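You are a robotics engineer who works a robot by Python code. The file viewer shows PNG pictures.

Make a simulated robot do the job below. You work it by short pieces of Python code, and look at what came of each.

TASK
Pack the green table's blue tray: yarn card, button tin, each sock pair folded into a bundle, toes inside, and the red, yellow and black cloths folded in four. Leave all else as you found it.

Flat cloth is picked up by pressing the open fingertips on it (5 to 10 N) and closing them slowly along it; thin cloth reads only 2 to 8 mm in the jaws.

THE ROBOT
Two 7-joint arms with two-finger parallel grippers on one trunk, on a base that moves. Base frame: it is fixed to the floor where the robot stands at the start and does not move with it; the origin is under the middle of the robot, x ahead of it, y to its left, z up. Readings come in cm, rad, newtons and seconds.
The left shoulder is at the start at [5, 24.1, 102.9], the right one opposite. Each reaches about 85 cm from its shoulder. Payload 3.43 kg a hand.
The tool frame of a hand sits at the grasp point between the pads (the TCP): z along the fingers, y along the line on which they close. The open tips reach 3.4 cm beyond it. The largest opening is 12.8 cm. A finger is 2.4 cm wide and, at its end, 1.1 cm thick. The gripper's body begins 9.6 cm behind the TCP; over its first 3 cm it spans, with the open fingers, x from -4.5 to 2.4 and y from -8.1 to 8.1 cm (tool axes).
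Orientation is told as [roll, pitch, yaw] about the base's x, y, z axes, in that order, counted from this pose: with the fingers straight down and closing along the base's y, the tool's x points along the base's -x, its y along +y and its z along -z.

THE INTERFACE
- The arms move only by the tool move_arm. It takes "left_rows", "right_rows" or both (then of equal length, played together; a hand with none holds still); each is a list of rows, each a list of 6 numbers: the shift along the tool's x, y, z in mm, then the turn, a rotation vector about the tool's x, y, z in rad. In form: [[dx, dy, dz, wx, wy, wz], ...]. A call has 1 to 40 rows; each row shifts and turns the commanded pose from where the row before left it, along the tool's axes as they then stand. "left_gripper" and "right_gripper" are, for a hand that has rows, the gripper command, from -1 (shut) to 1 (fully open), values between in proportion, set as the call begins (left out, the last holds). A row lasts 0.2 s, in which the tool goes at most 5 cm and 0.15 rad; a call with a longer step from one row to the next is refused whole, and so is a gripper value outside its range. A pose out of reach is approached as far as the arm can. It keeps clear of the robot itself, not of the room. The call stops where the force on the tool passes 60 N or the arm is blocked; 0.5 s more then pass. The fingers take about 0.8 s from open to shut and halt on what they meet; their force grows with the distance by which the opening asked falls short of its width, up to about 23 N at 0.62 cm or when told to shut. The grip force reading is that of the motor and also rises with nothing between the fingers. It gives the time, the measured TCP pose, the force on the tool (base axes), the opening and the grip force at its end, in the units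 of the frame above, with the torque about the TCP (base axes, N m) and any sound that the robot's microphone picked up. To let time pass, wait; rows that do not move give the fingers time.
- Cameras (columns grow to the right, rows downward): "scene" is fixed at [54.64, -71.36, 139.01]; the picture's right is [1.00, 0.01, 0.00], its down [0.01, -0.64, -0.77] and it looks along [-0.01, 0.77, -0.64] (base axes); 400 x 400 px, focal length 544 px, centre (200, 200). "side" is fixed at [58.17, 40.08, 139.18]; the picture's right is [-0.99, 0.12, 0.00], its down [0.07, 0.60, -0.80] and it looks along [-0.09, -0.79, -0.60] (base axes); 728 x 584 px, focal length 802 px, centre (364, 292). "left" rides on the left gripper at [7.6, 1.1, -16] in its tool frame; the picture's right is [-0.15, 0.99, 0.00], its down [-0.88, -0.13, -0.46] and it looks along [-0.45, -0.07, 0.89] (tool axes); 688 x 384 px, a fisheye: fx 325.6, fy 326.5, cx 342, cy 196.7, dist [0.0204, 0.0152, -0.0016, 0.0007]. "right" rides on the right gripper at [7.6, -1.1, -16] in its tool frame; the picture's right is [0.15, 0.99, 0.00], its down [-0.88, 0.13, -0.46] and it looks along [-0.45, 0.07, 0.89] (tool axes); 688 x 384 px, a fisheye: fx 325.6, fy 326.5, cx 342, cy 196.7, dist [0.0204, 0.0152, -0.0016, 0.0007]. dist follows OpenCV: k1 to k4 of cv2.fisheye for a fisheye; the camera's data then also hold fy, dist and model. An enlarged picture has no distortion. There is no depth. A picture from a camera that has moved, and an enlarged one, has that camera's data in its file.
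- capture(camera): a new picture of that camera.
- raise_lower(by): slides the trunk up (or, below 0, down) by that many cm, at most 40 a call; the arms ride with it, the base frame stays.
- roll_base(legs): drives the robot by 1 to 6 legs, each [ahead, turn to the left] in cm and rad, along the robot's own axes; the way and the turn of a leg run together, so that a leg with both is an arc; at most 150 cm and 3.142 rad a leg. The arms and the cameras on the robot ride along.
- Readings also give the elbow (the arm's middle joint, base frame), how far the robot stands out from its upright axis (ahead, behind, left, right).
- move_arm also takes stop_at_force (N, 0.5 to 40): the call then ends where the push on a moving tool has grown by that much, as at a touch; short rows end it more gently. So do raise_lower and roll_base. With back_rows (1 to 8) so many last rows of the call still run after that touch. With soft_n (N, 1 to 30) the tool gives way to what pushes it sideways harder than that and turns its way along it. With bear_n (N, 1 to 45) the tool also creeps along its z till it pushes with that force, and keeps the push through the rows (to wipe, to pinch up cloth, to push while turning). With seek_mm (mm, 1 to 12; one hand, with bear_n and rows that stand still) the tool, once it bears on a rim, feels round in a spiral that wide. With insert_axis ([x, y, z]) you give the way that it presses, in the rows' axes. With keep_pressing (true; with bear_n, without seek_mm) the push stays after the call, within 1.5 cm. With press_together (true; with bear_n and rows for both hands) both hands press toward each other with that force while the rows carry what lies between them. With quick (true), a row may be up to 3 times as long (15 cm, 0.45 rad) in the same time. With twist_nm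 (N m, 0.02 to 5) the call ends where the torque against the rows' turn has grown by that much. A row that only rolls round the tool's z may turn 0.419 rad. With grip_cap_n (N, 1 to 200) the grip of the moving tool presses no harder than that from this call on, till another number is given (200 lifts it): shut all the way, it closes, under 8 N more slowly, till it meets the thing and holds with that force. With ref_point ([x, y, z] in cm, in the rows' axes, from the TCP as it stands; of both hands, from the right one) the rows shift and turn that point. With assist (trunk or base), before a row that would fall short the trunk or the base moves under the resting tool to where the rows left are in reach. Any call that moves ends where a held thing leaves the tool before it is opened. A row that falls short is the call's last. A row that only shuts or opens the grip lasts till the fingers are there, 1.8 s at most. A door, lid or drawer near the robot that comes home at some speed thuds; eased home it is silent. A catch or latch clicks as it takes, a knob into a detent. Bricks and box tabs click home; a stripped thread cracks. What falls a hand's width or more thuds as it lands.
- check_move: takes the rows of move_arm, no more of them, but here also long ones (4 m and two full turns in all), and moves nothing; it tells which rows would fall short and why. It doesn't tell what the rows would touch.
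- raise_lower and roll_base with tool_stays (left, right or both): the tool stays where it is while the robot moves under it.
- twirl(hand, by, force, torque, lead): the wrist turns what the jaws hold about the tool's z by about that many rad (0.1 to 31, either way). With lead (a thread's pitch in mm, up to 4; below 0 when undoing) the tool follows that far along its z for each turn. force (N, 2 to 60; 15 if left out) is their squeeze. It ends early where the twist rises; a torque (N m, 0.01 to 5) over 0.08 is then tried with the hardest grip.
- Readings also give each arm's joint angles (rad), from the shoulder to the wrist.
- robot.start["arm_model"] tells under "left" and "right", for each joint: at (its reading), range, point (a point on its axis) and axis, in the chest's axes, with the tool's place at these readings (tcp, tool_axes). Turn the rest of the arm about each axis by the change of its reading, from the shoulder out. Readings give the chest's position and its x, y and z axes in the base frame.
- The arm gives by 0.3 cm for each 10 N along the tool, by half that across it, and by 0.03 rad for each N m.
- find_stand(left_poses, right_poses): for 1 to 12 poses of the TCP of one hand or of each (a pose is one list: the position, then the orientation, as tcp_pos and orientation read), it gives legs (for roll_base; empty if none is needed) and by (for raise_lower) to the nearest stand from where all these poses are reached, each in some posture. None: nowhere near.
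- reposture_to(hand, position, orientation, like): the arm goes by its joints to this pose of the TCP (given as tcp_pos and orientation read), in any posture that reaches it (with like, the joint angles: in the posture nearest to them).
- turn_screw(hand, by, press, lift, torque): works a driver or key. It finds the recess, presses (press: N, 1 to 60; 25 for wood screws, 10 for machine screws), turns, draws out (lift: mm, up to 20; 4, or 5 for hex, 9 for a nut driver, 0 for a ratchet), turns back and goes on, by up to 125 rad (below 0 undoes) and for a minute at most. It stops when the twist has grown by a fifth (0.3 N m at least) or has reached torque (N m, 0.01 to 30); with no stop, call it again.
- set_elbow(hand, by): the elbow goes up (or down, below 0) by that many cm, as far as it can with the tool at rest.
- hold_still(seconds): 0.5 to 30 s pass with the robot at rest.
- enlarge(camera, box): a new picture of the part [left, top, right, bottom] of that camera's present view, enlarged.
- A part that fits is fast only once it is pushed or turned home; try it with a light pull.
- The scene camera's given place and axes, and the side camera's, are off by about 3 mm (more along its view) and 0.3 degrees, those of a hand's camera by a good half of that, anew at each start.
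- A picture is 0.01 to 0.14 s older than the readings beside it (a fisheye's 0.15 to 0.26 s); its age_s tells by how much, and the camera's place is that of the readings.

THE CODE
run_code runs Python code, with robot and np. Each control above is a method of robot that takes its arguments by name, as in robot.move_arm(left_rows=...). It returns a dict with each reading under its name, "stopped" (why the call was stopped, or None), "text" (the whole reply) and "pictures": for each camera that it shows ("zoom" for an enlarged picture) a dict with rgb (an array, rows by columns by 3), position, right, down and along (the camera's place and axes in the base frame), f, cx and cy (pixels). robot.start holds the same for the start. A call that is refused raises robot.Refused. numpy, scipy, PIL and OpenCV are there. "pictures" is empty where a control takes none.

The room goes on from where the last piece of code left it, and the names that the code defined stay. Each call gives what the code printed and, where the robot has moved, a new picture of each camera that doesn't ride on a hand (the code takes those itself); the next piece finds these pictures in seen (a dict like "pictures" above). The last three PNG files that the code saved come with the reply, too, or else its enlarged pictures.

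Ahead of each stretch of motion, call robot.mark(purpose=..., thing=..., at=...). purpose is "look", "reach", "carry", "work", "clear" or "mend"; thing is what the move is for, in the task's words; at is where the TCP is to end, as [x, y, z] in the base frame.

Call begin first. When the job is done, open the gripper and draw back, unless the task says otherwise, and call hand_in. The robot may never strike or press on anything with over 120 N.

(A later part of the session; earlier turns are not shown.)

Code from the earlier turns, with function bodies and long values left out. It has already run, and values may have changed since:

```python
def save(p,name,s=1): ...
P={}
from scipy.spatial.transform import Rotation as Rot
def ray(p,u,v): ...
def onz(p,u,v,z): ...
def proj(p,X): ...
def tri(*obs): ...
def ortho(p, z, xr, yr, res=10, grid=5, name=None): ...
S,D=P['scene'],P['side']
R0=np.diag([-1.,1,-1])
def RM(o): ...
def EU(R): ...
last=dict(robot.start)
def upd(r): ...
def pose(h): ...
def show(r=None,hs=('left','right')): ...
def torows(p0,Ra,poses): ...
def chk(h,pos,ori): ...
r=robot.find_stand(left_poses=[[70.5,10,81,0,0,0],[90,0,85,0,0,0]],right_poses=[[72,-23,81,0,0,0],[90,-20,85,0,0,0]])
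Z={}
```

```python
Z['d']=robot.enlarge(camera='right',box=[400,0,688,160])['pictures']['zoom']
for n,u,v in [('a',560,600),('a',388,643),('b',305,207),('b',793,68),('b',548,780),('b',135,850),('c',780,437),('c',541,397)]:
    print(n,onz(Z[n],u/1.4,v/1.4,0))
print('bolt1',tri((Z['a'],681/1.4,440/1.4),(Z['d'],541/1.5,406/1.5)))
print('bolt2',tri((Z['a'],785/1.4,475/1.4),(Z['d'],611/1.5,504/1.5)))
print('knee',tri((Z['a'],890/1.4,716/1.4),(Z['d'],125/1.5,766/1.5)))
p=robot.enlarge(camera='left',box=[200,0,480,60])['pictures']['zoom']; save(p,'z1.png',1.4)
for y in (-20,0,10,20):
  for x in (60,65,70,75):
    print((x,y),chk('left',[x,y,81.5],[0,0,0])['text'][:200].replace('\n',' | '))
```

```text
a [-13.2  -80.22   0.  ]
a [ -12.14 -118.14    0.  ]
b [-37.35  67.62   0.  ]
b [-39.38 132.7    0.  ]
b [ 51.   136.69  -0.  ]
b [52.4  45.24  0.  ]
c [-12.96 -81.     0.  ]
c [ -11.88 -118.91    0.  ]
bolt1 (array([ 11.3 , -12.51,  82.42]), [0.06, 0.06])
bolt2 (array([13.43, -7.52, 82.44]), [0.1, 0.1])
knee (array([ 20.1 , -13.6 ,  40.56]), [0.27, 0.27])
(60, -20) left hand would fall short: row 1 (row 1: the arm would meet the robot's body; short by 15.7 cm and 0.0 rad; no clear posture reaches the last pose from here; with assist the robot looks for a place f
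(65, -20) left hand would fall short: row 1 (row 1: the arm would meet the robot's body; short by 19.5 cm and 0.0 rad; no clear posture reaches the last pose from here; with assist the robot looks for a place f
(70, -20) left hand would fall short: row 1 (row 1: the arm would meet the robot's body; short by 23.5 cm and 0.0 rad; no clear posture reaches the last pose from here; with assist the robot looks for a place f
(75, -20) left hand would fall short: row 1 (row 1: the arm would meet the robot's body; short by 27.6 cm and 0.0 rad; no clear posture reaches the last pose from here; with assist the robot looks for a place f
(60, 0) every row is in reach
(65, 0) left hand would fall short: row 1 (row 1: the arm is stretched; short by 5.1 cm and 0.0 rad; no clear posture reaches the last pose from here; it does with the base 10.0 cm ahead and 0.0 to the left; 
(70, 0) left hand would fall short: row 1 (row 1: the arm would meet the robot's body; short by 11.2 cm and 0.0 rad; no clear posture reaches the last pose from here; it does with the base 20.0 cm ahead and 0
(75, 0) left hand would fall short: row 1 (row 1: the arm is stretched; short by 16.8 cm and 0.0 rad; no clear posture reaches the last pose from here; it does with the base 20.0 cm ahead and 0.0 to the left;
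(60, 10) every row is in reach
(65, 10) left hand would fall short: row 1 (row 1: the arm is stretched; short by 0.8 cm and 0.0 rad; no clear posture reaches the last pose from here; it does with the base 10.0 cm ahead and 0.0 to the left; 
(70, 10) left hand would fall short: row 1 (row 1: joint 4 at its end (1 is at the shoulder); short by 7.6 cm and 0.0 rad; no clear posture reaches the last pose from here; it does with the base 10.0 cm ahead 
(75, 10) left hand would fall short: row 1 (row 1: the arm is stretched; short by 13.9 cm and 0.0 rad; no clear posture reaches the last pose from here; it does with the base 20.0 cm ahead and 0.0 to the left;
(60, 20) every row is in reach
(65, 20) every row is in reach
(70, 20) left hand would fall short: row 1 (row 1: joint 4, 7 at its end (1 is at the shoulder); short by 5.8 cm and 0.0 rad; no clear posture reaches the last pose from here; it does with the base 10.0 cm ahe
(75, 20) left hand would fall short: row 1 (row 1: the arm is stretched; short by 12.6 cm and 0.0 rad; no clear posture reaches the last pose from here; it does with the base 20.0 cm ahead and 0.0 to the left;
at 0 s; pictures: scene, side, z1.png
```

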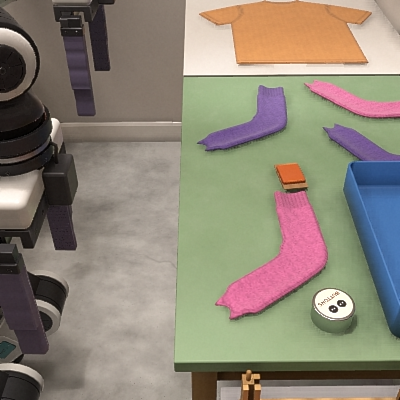

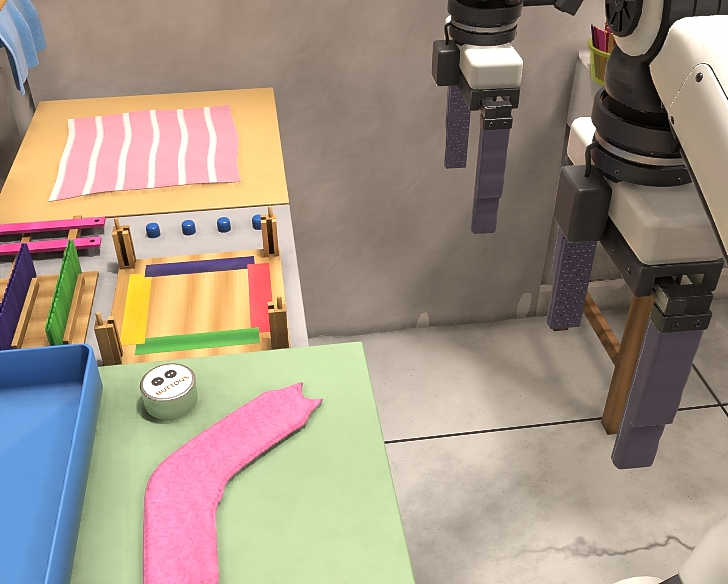

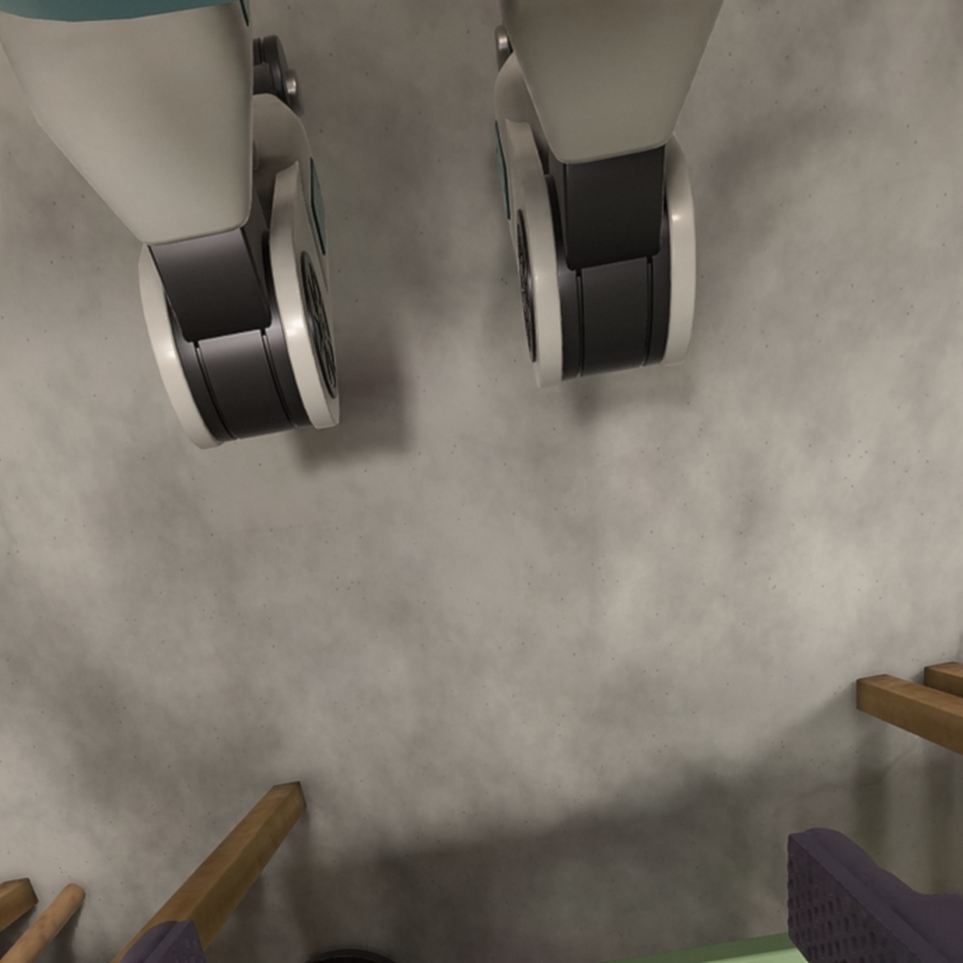

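```python
from scipy.spatial.transform import Slerp
from scipy.ndimage import gaussian_filter1d
def asR(o):
    o=np.asarray(o,float); return o if o.shape==(3,3) else RM(o)
def plan(wps,v=3.5,w=0.12,blend=2.5,n=None,ease=True):
    """wps: {hand:[(pos,ori),...]} equal counts; returns {hand:[(pos,R),...]} one per row"""
    H=list(wps); K={h:[pose(h)]+[(np.asarray(p,float),asR(o)) for p,o in wps[h]] for h in H}
    m=len(K[H[0]])
    seg=[]
    for i in range(m-1):
        seg.append(max(1e-3,max(max(np.linalg.norm(K[h][i+1][0]-K[h][i][0])/v,Rot.from_matrix(K[h][i][1].T@K[h][i+1][1]).magnitude()/w) for h in H)))
    T=np.r_[0,np.cumsum(seg)]; tt=np.linspace(0,T[-1],600); dt=tt[1]
    D={}
    for h in H:
        Pp=np.stack([np.interp(tt,T,[k[0][j] for k in K[h]]) for j in range(3)],1)
        Q=Slerp(T,Rot.from_matrix([k[1] for k in K[h]]))(tt).as_quat()
        for i in range(1,len(Q)):
            if Q[i]@Q[i-1]<0: Q[i]*=-1
        A=np.c_[Pp,Q]
        if blend>0 and m>2:
            sg=min(blend/v/dt/1.5,140); pad=min(int(4*sg)+1,599)
            B=np.r_[2*A[0]-A[pad:0:-1],A,2*A[-1]-A[-2:-pad-2:-1]]
            A=gaussian_filter1d(B,sg,axis=0)[pad:-pad]
        D[h]=A
    N=n or int(np.ceil(T[-1]+(2 if ease and T[-1]>1.5 else 0)))
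    N=max(N,1)
    wt=np.ones(N)
    if ease and N>=4:
        wt[0]=wt[-1]=0.33; wt[1]=wt[-2]=0.7
    s=np.cumsum(wt)/wt.sum()*T[-1]
    out={}
    for h in H:
        A=np.stack([np.interp(s,tt,D[h][:,j]) for j in range(7)],1)
        out[h]=[(a[:3],Rot.from_quat(a[3:]).as_matrix()) for a in A]
        out[h][-1]=K[h][-1]
    return out
def rowsof(pl): return {h+'_rows':torows(*pose(h),pl[h]) for h in pl}
def check(wps,**kw):
    rows=rowsof(plan(wps,**kw)); n=len(next(iter(rows.values())))
    if n>40: return 'too long %d'%n
    return '%d rows: '%n+robot.check_move(**rows)['text']
def go(wps,grip={},v=3.5,w=0.12,blend=2.5,n=None,ease=True,tail=0,chk=True,quiet=False,**kw):
    rows=rowsof(plan(wps,v=v,w=w,blend=blend,n=n,ease=ease))
    for k in rows: rows[k]+= [[0.]*6]*tail
    if chk:
        t=robot.check_move(**rows)['text']
        if 'every row is in reach' not in t: raise RuntimeError('not moved: '+t)
    g={h+'_gripper':float(x) for h,x in grip.items()}
    r=upd(robot.move_arm(**rows,**g,**kw))
    if not quiet: show(r,hs=list(wps))
    for k in r:
        if 'sound' in k or 'hear' in k: print(k,r[k])
    return r
def G(cm): return float(np.clip(cm/12.8*2-1,-1,1))
def cap(c):
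    return robot.capture(camera=c)['pictures'][c]
W={'left':[([42,10,112],[0,-0.6,0])],'right':[([41,-23,104],[0,-0.3,0])]}
print(check(W))
robot.mark(purpose='look',thing='blue tray and socks, on the way to the yarn card',at=[42,10,112])
r=go(W); print(r['text'])
L1=cap('left');R1=cap('right')
save(L1,'l.png',1.5);save(R1,'r.png',1.5)
```

```text
8 rows: every row is in reach
t 2.1 stopped None base [0.03, -0.02, 0.001] chest [0.01, -0.0, 102.84] out [45.0, 28.0, 44.0, 52.0]
  left [41.99, 10.0, 111.99] [0.0, -0.597, -0.004] F [0.7, -0.9, -1.7] open 12.78 gf 0.0 q [2.323, 0.538, -1.421, 1.855, -1.374, 1.751, -1.799] elb [25.0, 38.3, 121.9]
  right [40.99, -22.93, 104.03] [-0.005, -0.298, 0.005] F [0.6, -0.4, 1.1] open 12.78 gf 0.1 q [-0.286, 2.389, 0.808, 1.951, -0.944, 1.375, -2.285] elb [13.0, -44.3, 125.1]
time_s: 2.1
left_tcp_pos: [41.99, 10.0, 111.99]
left_orientation: [0.0, -0.597, -0.004]
left_ft_force: [0.7, -0.9, -1.7]
left_wrist_torque: [0.29, -0.22, 0.15]
left_opening: 12.78
left_gripper_force: 0.0
left_joint angles: [2.323, 0.538, -1.421, 1.855, -1.374, 1.751, -1.799]
left_elbow: [25.0, 38.3, 121.9]
right_tcp_pos: [40.99, -22.93, 104.03]
right_orientation: [-0.005, -0.298, 0.005]
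right_ft_force: [0.6, -0.4, 1.1]
right_wrist_torque: [0.14, 0.01, -0.07]
right_opening: 12.78
right_gripper_force: 0.1
right_joint angles: [-0.286, 2.389, 0.808, 1.951, -0.944, 1.375, -2.285]
right_elbow: [13.0, -44.3, 125.1]
left joints allow a turn about the tool's z of: [1.222, -5.061]
right joints allow a turn about the tool's z of: [5.411, -0.873]
trunk travel left (down, up): [-20.0, 20.1]
robot x, y, heading: [0.03, -0.02, 0.001]
stands out: [45.0, 28.0, 44.0, 52.0]
chest position: [0.01, -0.0, 102.84]
chest axes: [[1.0, 0.0, -0.0001], [0.0, 1.0, 0.0], [0.0001, 0.0, 1.0]]
at 2 s; pictures: scene, side, l.png, r.png
```

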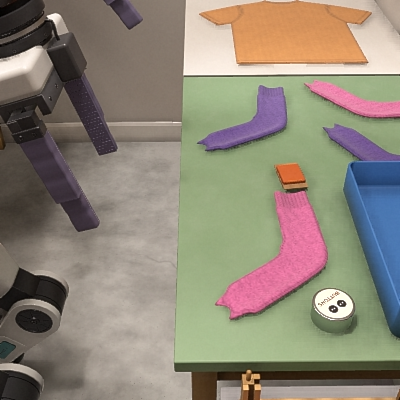

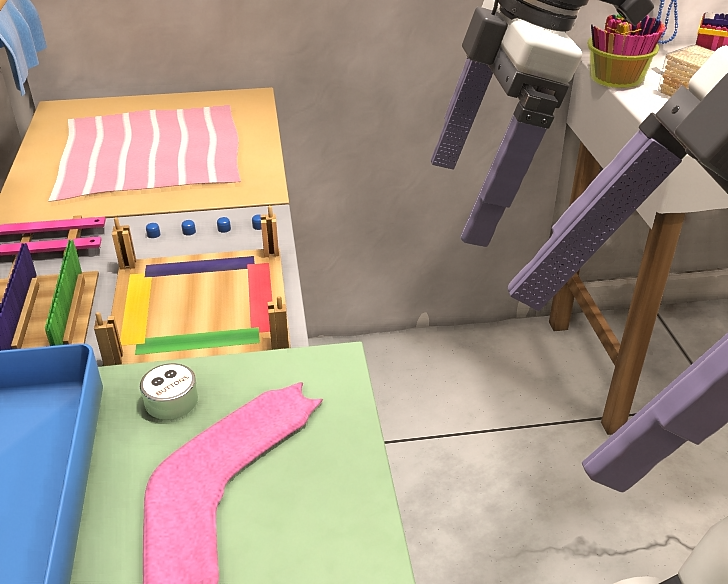

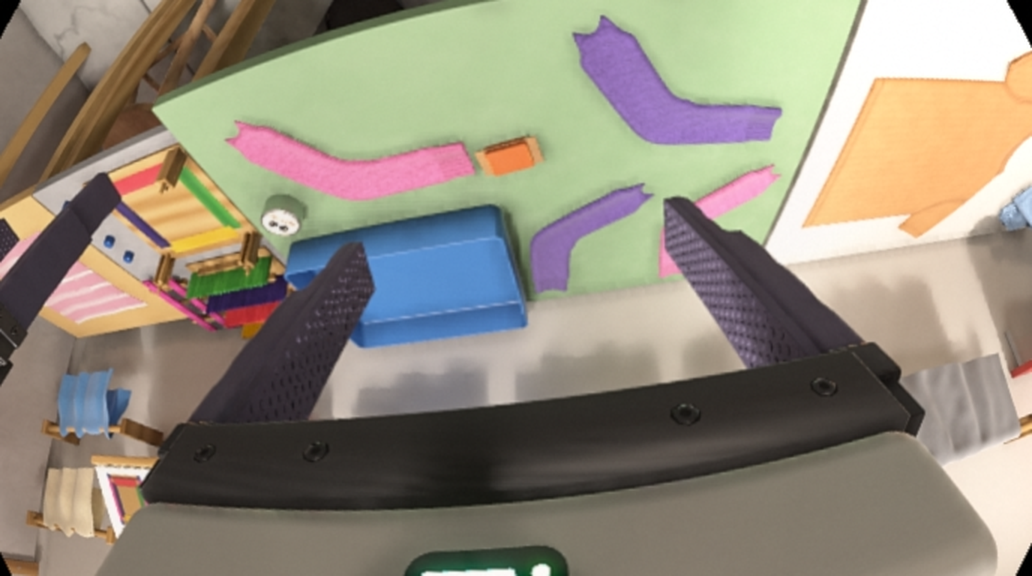

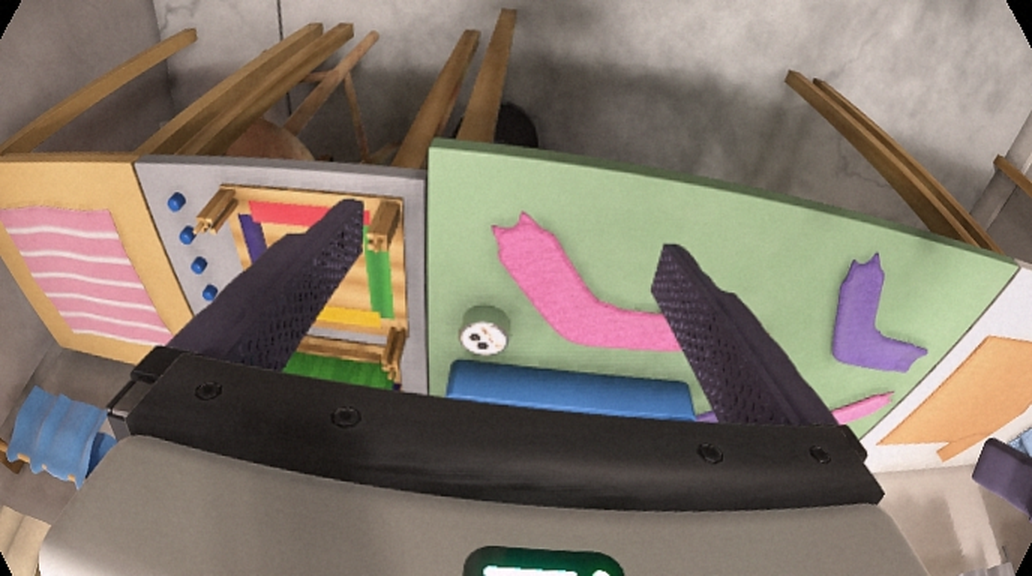

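```python
def zoom(c,b):
    return robot.enlarge(camera=c,box=[int(x) for x in b])['pictures']['zoom']
ZL1=zoom('left',[130,0,540,260])
ortho(ZL1,78,(45,120),(-40,60),res=11,name='o1.png')
save(zoom('left',[520,100,688,330]),'z1.png',1.4)
save(zoom('side',[500,0,728,230]),'z2.png',1.2)
```

```text
at 2 s; pictures: o1.png, z1.png, z2.png
```

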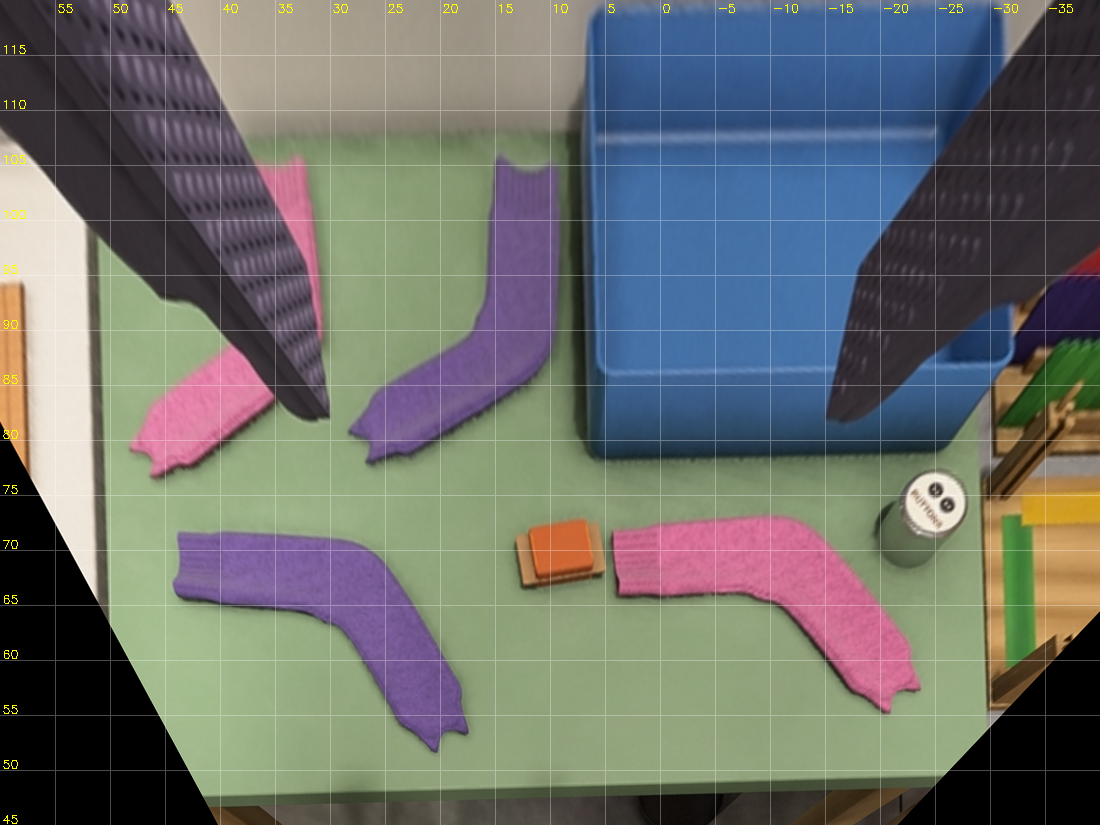

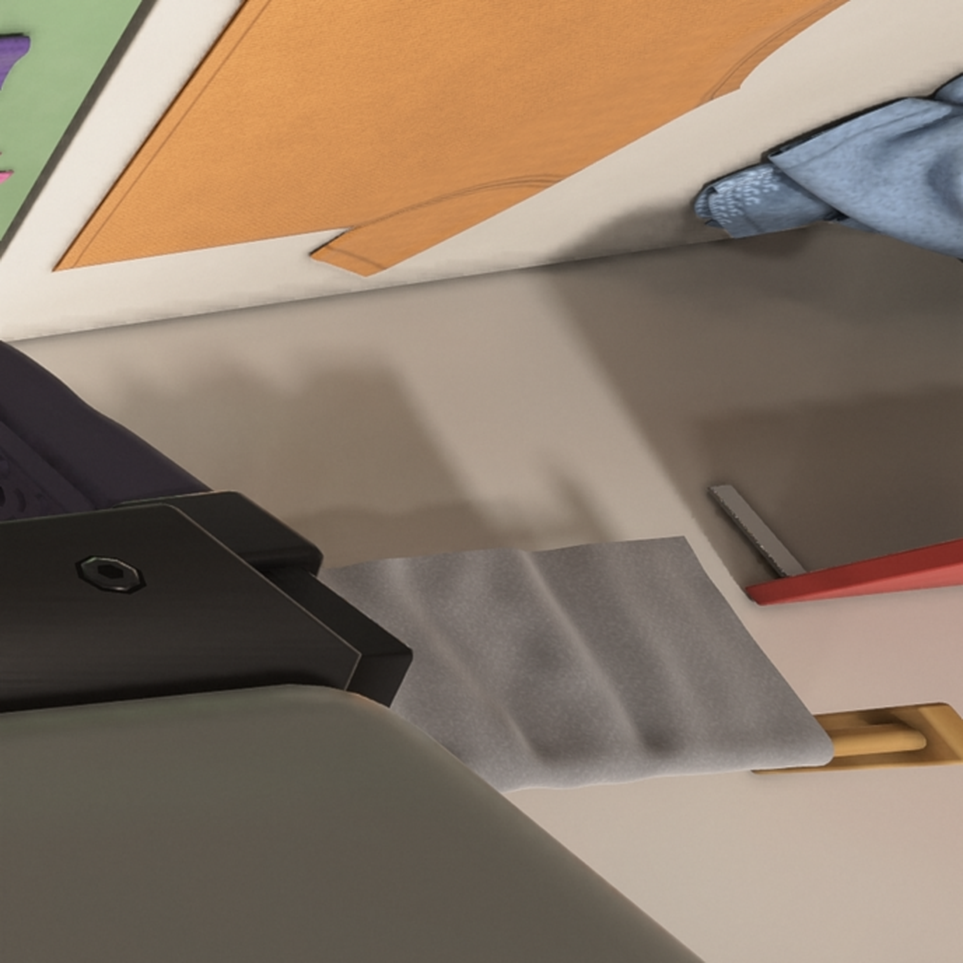

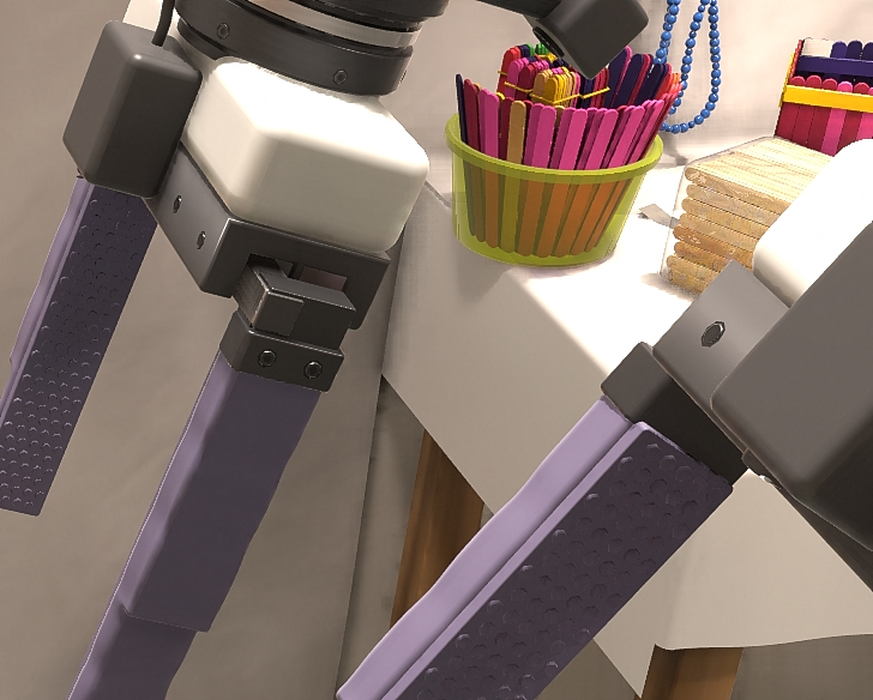

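```python
save(zoom('right',[540,260,688,384]),'z1.png',1.4)
save(zoom('left',[0,230,150,384]),'z2.png',1.4)
save(zoom('left',[560,260,688,384]),'z3.png',1.4)
```

```text
at 2 s; pictures: z1.png, z2.png, z3.png
```

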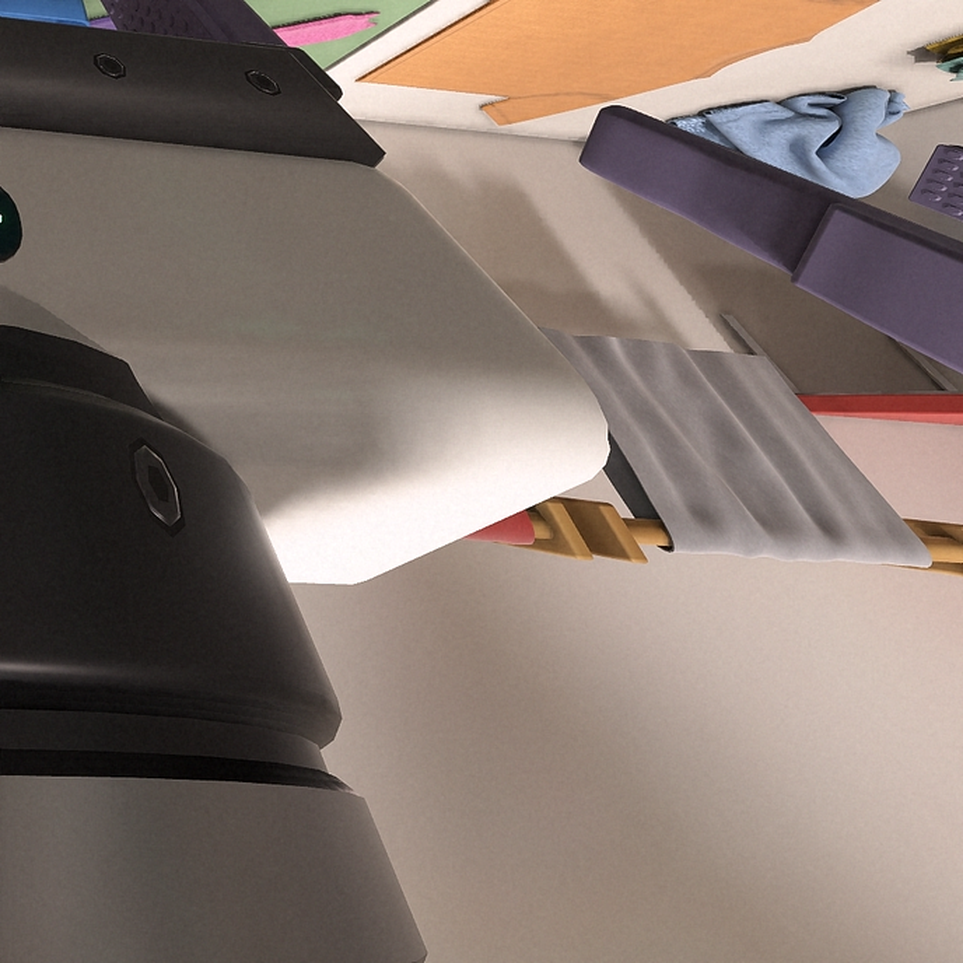

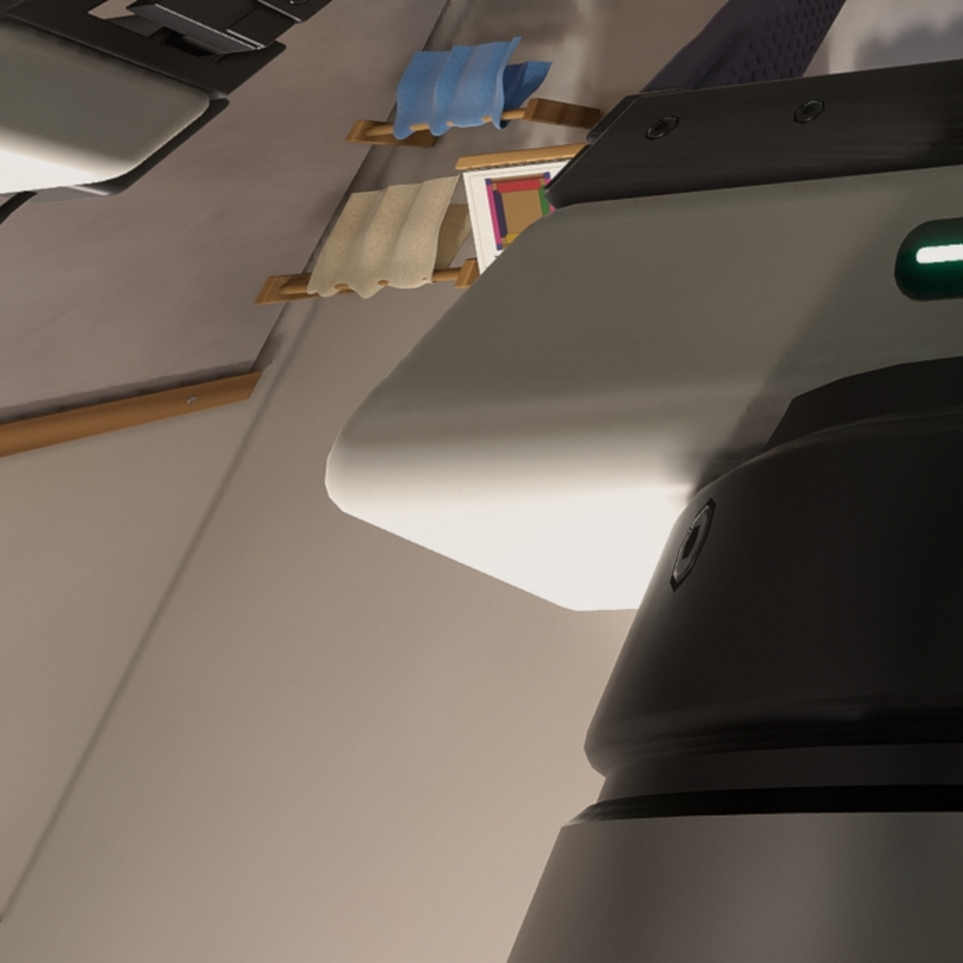

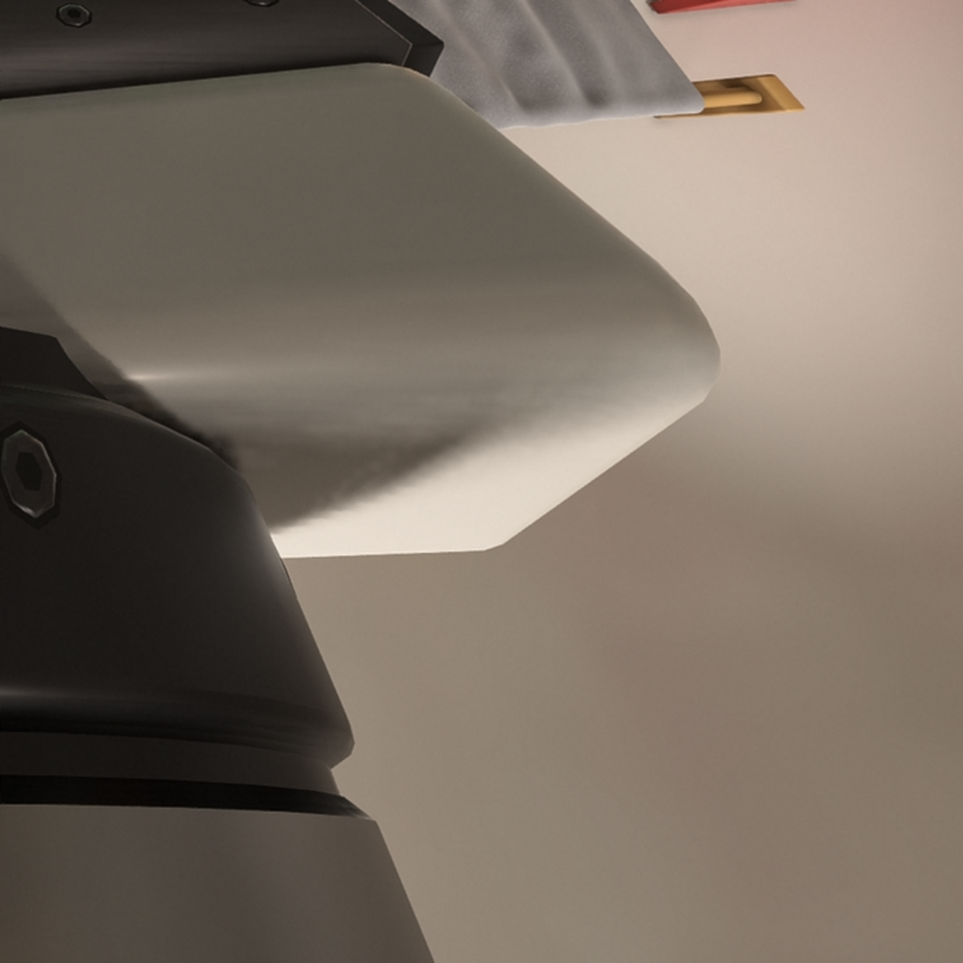

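```python
W={'left':[([47,10,120],[0,-1.25,0])]}
print(check(W))
robot.mark(purpose='look',thing='cloths on the wall rails',at=[47,10,120])
r=go(W)
L2=cap('left'); save(L2,'l.png',1.5)
ZL2=zoom('left',[130,20,560,280]); save(ZL2,'z1.png',1.5)
```

```text
8 rows: every row is in reach
t 4.2 stopped None base [0.03, -0.02, 0.001] chest [-0.0, -0.0, 102.84] out [51.0, 28.0, 45.0, 52.0]
  left [46.94, 9.98, 120.08] [-0.003, -1.25, 0.009] F [0.3, 0.1, -1.5] open 12.78 gf 0.0 q [2.395, 0.585, -1.487, 2.07, -1.955, 1.607, -1.674] elb [23.2, 39.5, 122.7]
at 4 s; pictures: scene, side, l.png, z1.png
```

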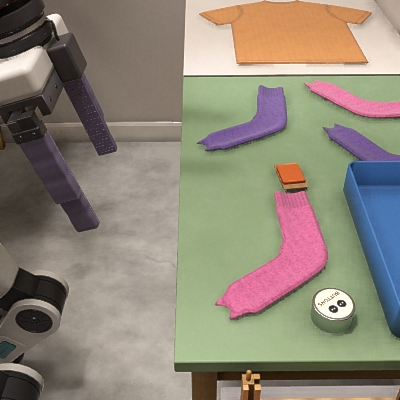

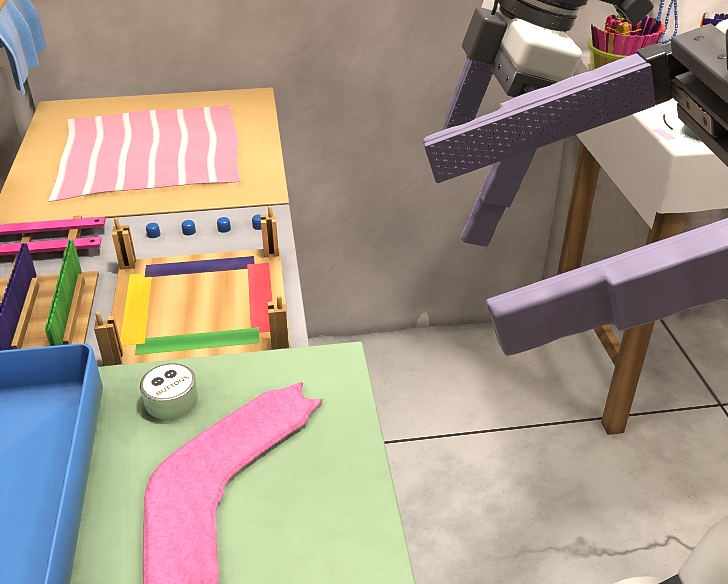

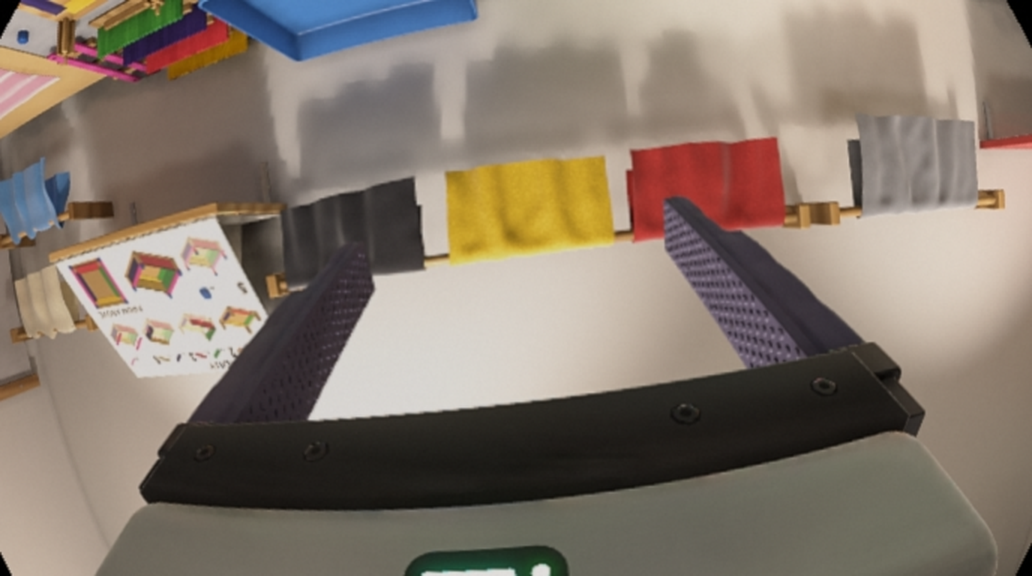

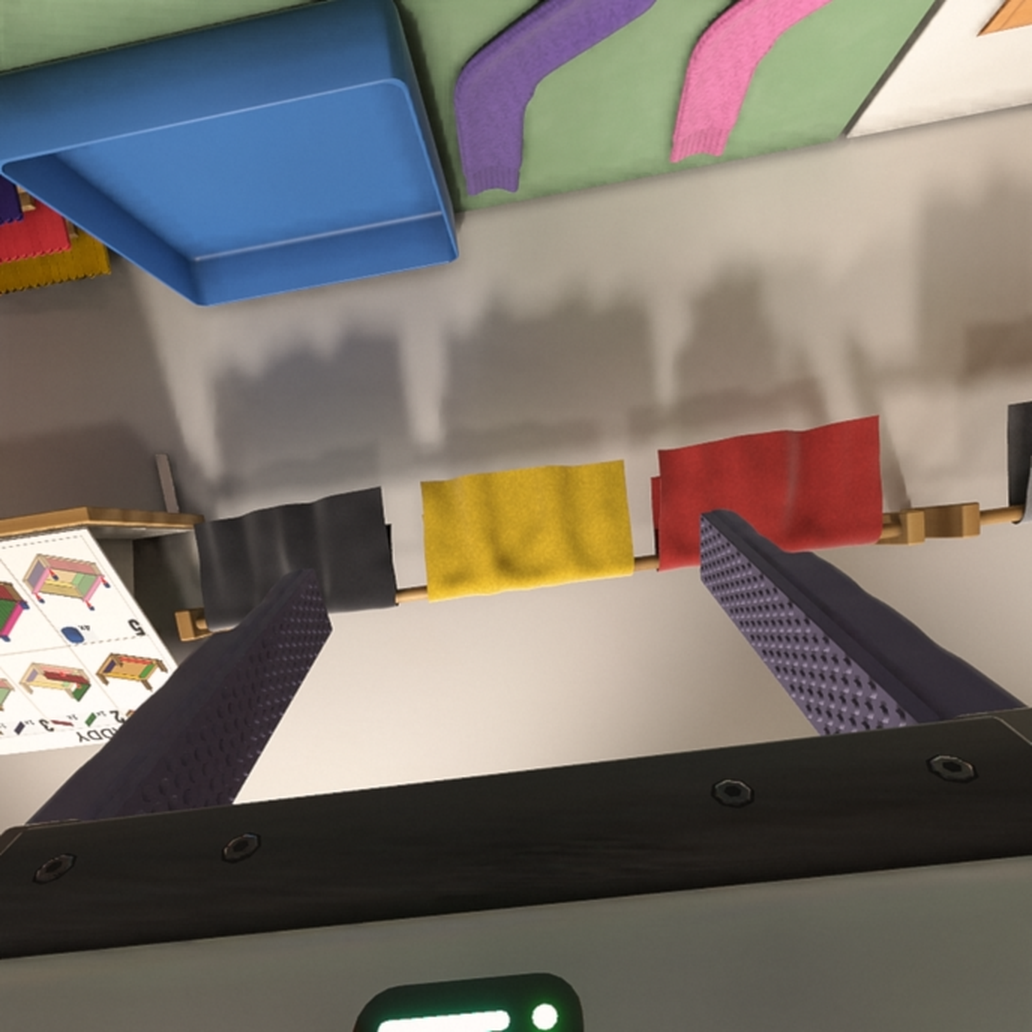

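```python
ZA={}
ZA['black']=zoom('left',[170,90,300,210]); ZA['yellow']=zoom('left',[285,80,425,200]); ZA['red']=zoom('left',[410,70,570,190])
for k in ZA: save(ZA[k],'z_%s.png'%k,1.3)
```

```text
at 4 s; pictures: z_black.png, z_yellow.png, z_red.png
```

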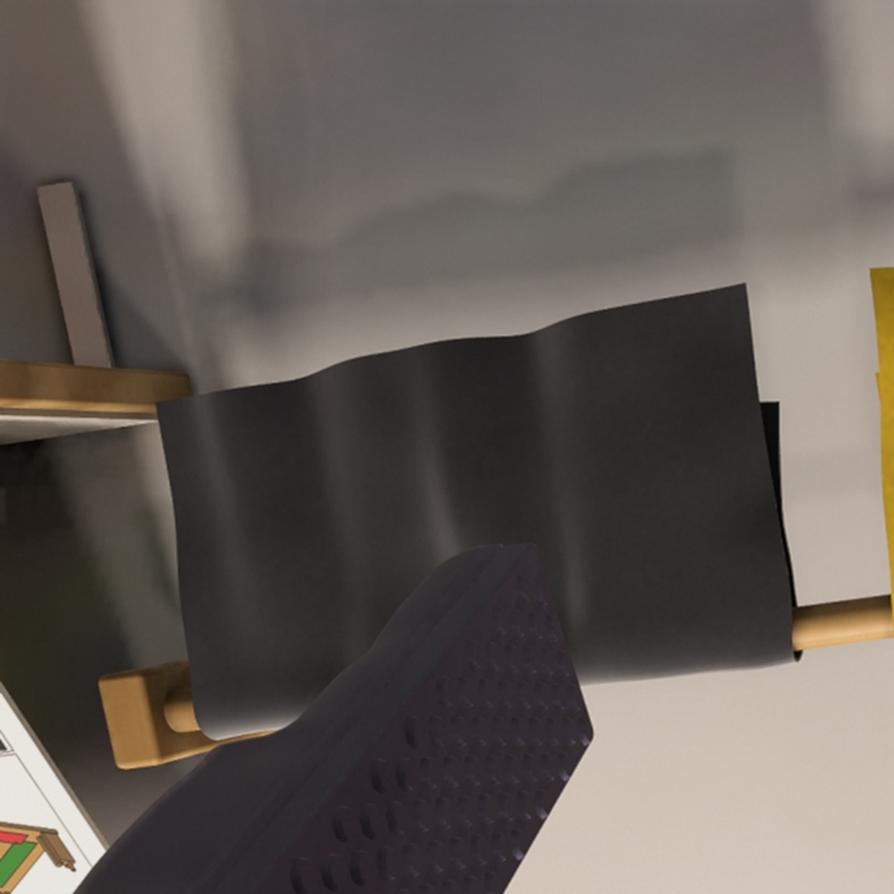

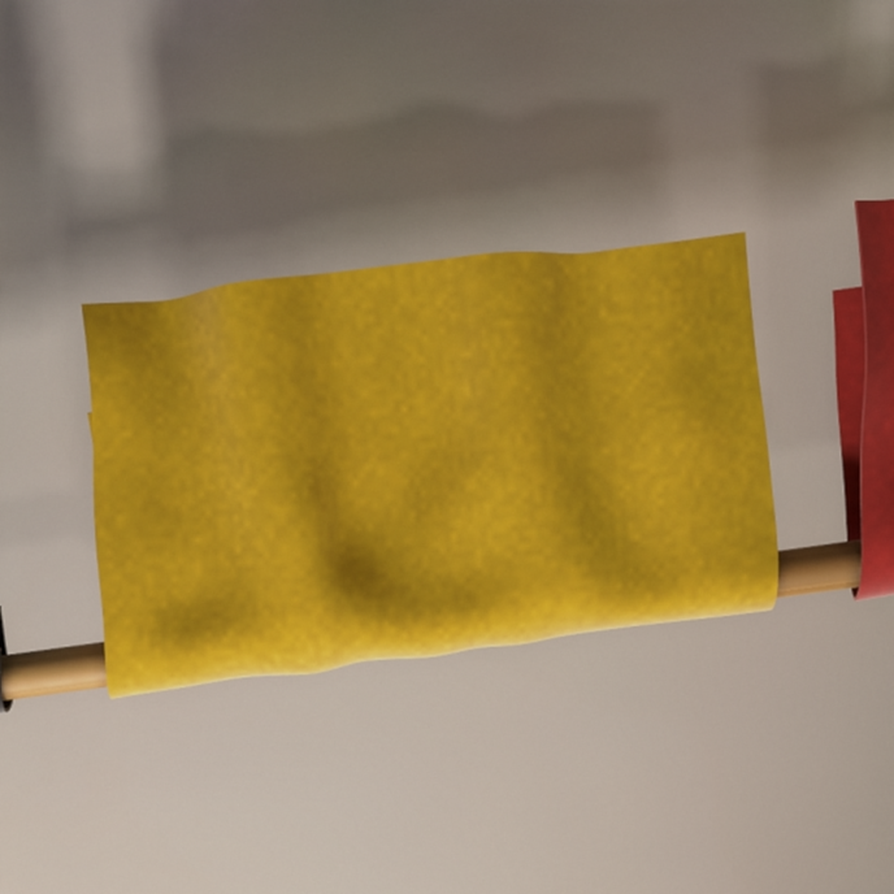

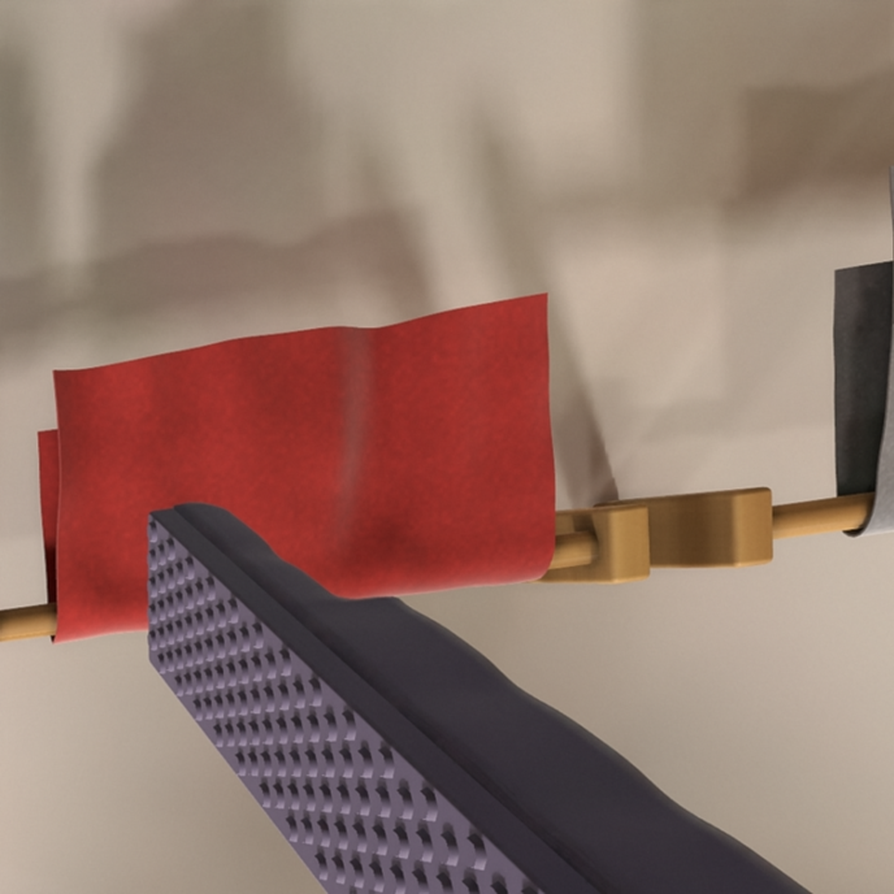

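```python
ZR=zoom('right',[540,260,688,384]); ZG=zoom('left',[500,50,688,180])
save(ZG,'z1.png',1.4)
# bracket top front corners
print('bracket1',tri((ZR,592/1.4,560/1.4),(ZA['red'],648/1.3,580/1.3)))
print('bracket2',tri((ZR,647/1.4,562/1.4),(ZA['red'],772/1.3,563/1.3)))
print('red top left',tri((ZR,533/1.4,543/1.4),(ZA['red'],550/1.3,572/1.3)))
# arm model
AM=robot.start['arm_model']
def FK(h,q,full=False):
    m=AM[h]; R=np.eye(3); t=np.zeros(3); pts=[];axs=[]
    for i in range(7):
        a=np.array(m['axis'][i],float);a/=np.linalg.norm(a); p=np.array(m['point'][i],float)
        pts.append(R@p+t); axs.append(R@a)
        Ri=Rot.from_rotvec(a*(q[i]-m['at'][i])).as_matrix()
        t=R@(p-Ri@p)+t; R=R@Ri
    tcp=R@np.array(m['tcp'])+t; Rt=R@np.array(m['tool_axes']).T
    return (tcp,Rt,np.array(pts),np.array(axs)) if full else (tcp,Rt)
for h in ('left','right'):
    t,Rt,pts,axs=FK(h,last[h+'_joint angles'],True); print(t+last['chest position'],EU(Rt),pts[3]+last['chest position'])
    print(np.linalg.norm(pts[3]-pts[1]),np.linalg.norm(pts[5]-pts[3]))
    print(FK(h,np.zeros(7),True))
```

```text
bracket1 (array([ 96.42,  52.67, 123.9 ]), [0.09, 0.09])
bracket2 (array([ 96.16,  58.21, 123.84]), [0.06, 0.06])
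red top left (array([ 97.99,  49.01, 123.11]), [0.2, 0.2])
[ 46.96  10.03 120.14] [-0.01 -1.25  0.01] [ 23.17  39.57 122.73]
31.06007125324217 30.067014675048487
(array([  5.01,  24.12, -84.6 ]), array([[-1.,  0.,  0.],
       [ 0.,  1.,  0.],
       [-0.,  0., -1.]]), array([[  5.  ,  17.68,   0.  ],
       [  5.  ,  24.12,   0.  ],
       [  5.  ,  24.12,  -9.3 ],
       [  7.  ,  24.12, -31.  ],
       [  5.01,  24.12, -40.6 ],
       [  5.01,  24.12, -61.  ],
       [  5.01,  24.12, -66.5 ]]), array([[ 0., -1.,  0.],
       [ 1.,  0., -0.],
       [-0., -0.,  1.],
       [-0., -1., -0.],
       [-0., -0.,  1.],
       [-0., -1., -0.],
       [-0., -0.,  1.]]))
[ 40.96 -22.96 103.99] [-0.  -0.3  0. ] [ 12.98 -44.27 125.09]
31.06700431475251 30.0657777409134
(array([  5. , -24.1, -84.6]), array([[-1.,  0.,  0.],
       [ 0.,  1.,  0.],
       [-0.,  0., -1.]]), array([[  5.  , -17.67,   0.  ],
       [  5.  , -24.11,   0.  ],
       [  5.  , -24.11,  -9.3 ],
       [  7.  , -24.11, -31.  ],
       [  5.  , -24.11, -40.6 ],
       [  5.  , -24.1 , -61.  ],
       [  5.  , -24.1 , -66.5 ]]), array([[ 0., -1.,  0.],
       [-1.,  0.,  0.],
       [-0.,  0., -1.],
       [-0., -1., -0.],
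       [ 0.,  0., -1.],
       [-0., -1., -0.],
       [ 0.,  0., -1.]]))
at 4 s; pictures: z1.png
```

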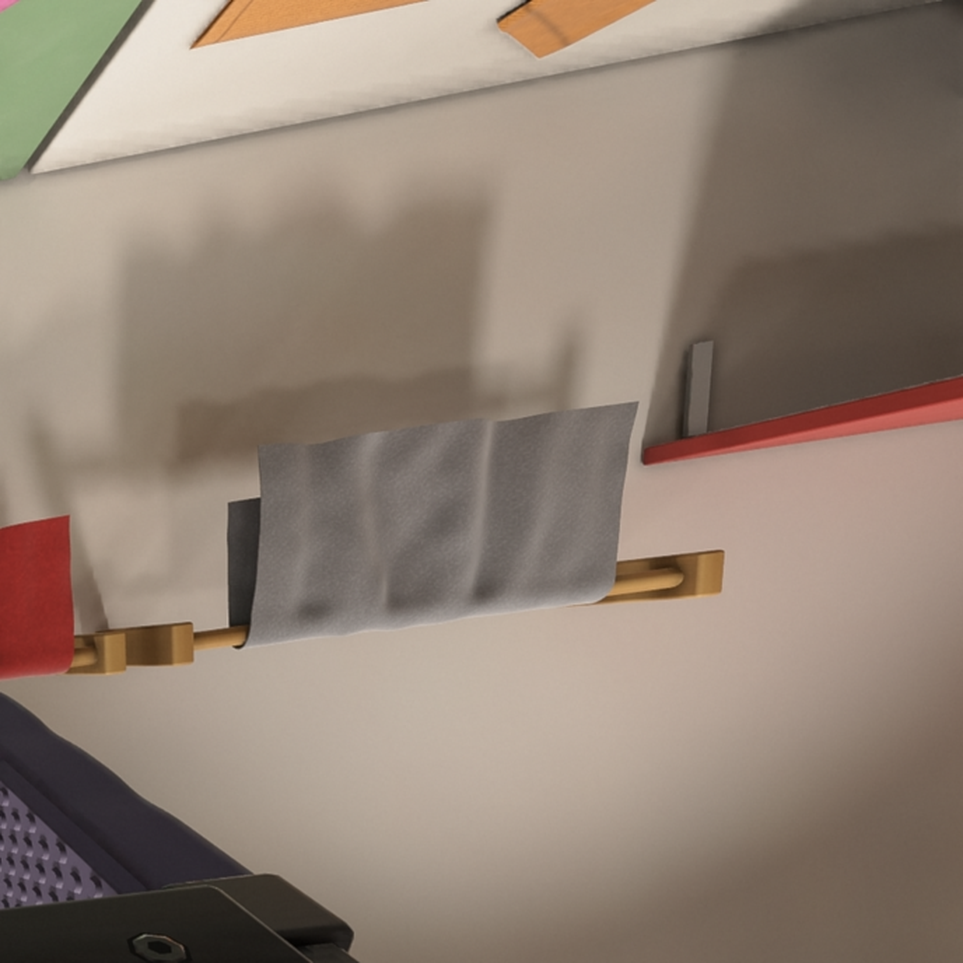

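```python
save(zoom('scene',[205,255,285,335]),'z1.png',2.2)
save(zoom('scene',[255,150,325,220]),'z2.png',2.2)
save(zoom('side',[215,365,335,485]),'z3.png',1.2)
def IK(h,p,R,q0,chest=(0,0,102.85),it=150):
    lo,hi=np.array(AM[h]['range']).T; q=np.array(q0,float); p=np.array(p,float)-chest
    for _ in range(it):
        t,Rt,pts,axs=FK(h,q,True)
        e=np.r_[(p-t)/30,Rot.from_matrix(R@Rt.T).as_rotvec()]
        if np.linalg.norm(e)<1e-3: return q,True
        J=np.r_[np.cross(axs,t-pts).T/30,axs.T]
        dq=J.T@np.linalg.solve(J@J.T+1e-3*np.eye(6),e)
        bl=((q<=lo+1e-6)&(dq<0))|((q>=hi-1e-6)&(dq>0))
        if bl.any():
            J[:,bl]=0; dq=J.T@np.linalg.solve(J@J.T+1e-3*np.eye(6),e)
        q=np.clip(q+dq*min(1,0.3/max(abs(dq).max(),1e-9)),lo,hi)
    return q,False
for x in (25,32,40,48):
    s=''
    for y in (10,0,-8,-14,-20):
        t=chk('left',[x,y,81.5],[0,0,-0.3])['text']
        s+=' %s:%s'%(y,'ok' if 'every row' in t else ('alt' if 'no clear posture' not in t else 'NO'))
    print(x,s)
print(chk('left',[32,-8,81.5],[0,0,0])['text'])
```

```text
25  10:ok 0:ok -8:ok -14:ok -20:NO
32  10:ok 0:ok -8:ok -14:ok -20:NO
40  10:ok 0:ok -8:ok -14:alt -20:NO
48  10:ok 0:ok -8:ok -14:ok -20:NO
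every row is in reach
at 4 s; pictures: scene, side, z1.png, z2.png, z3.png
```

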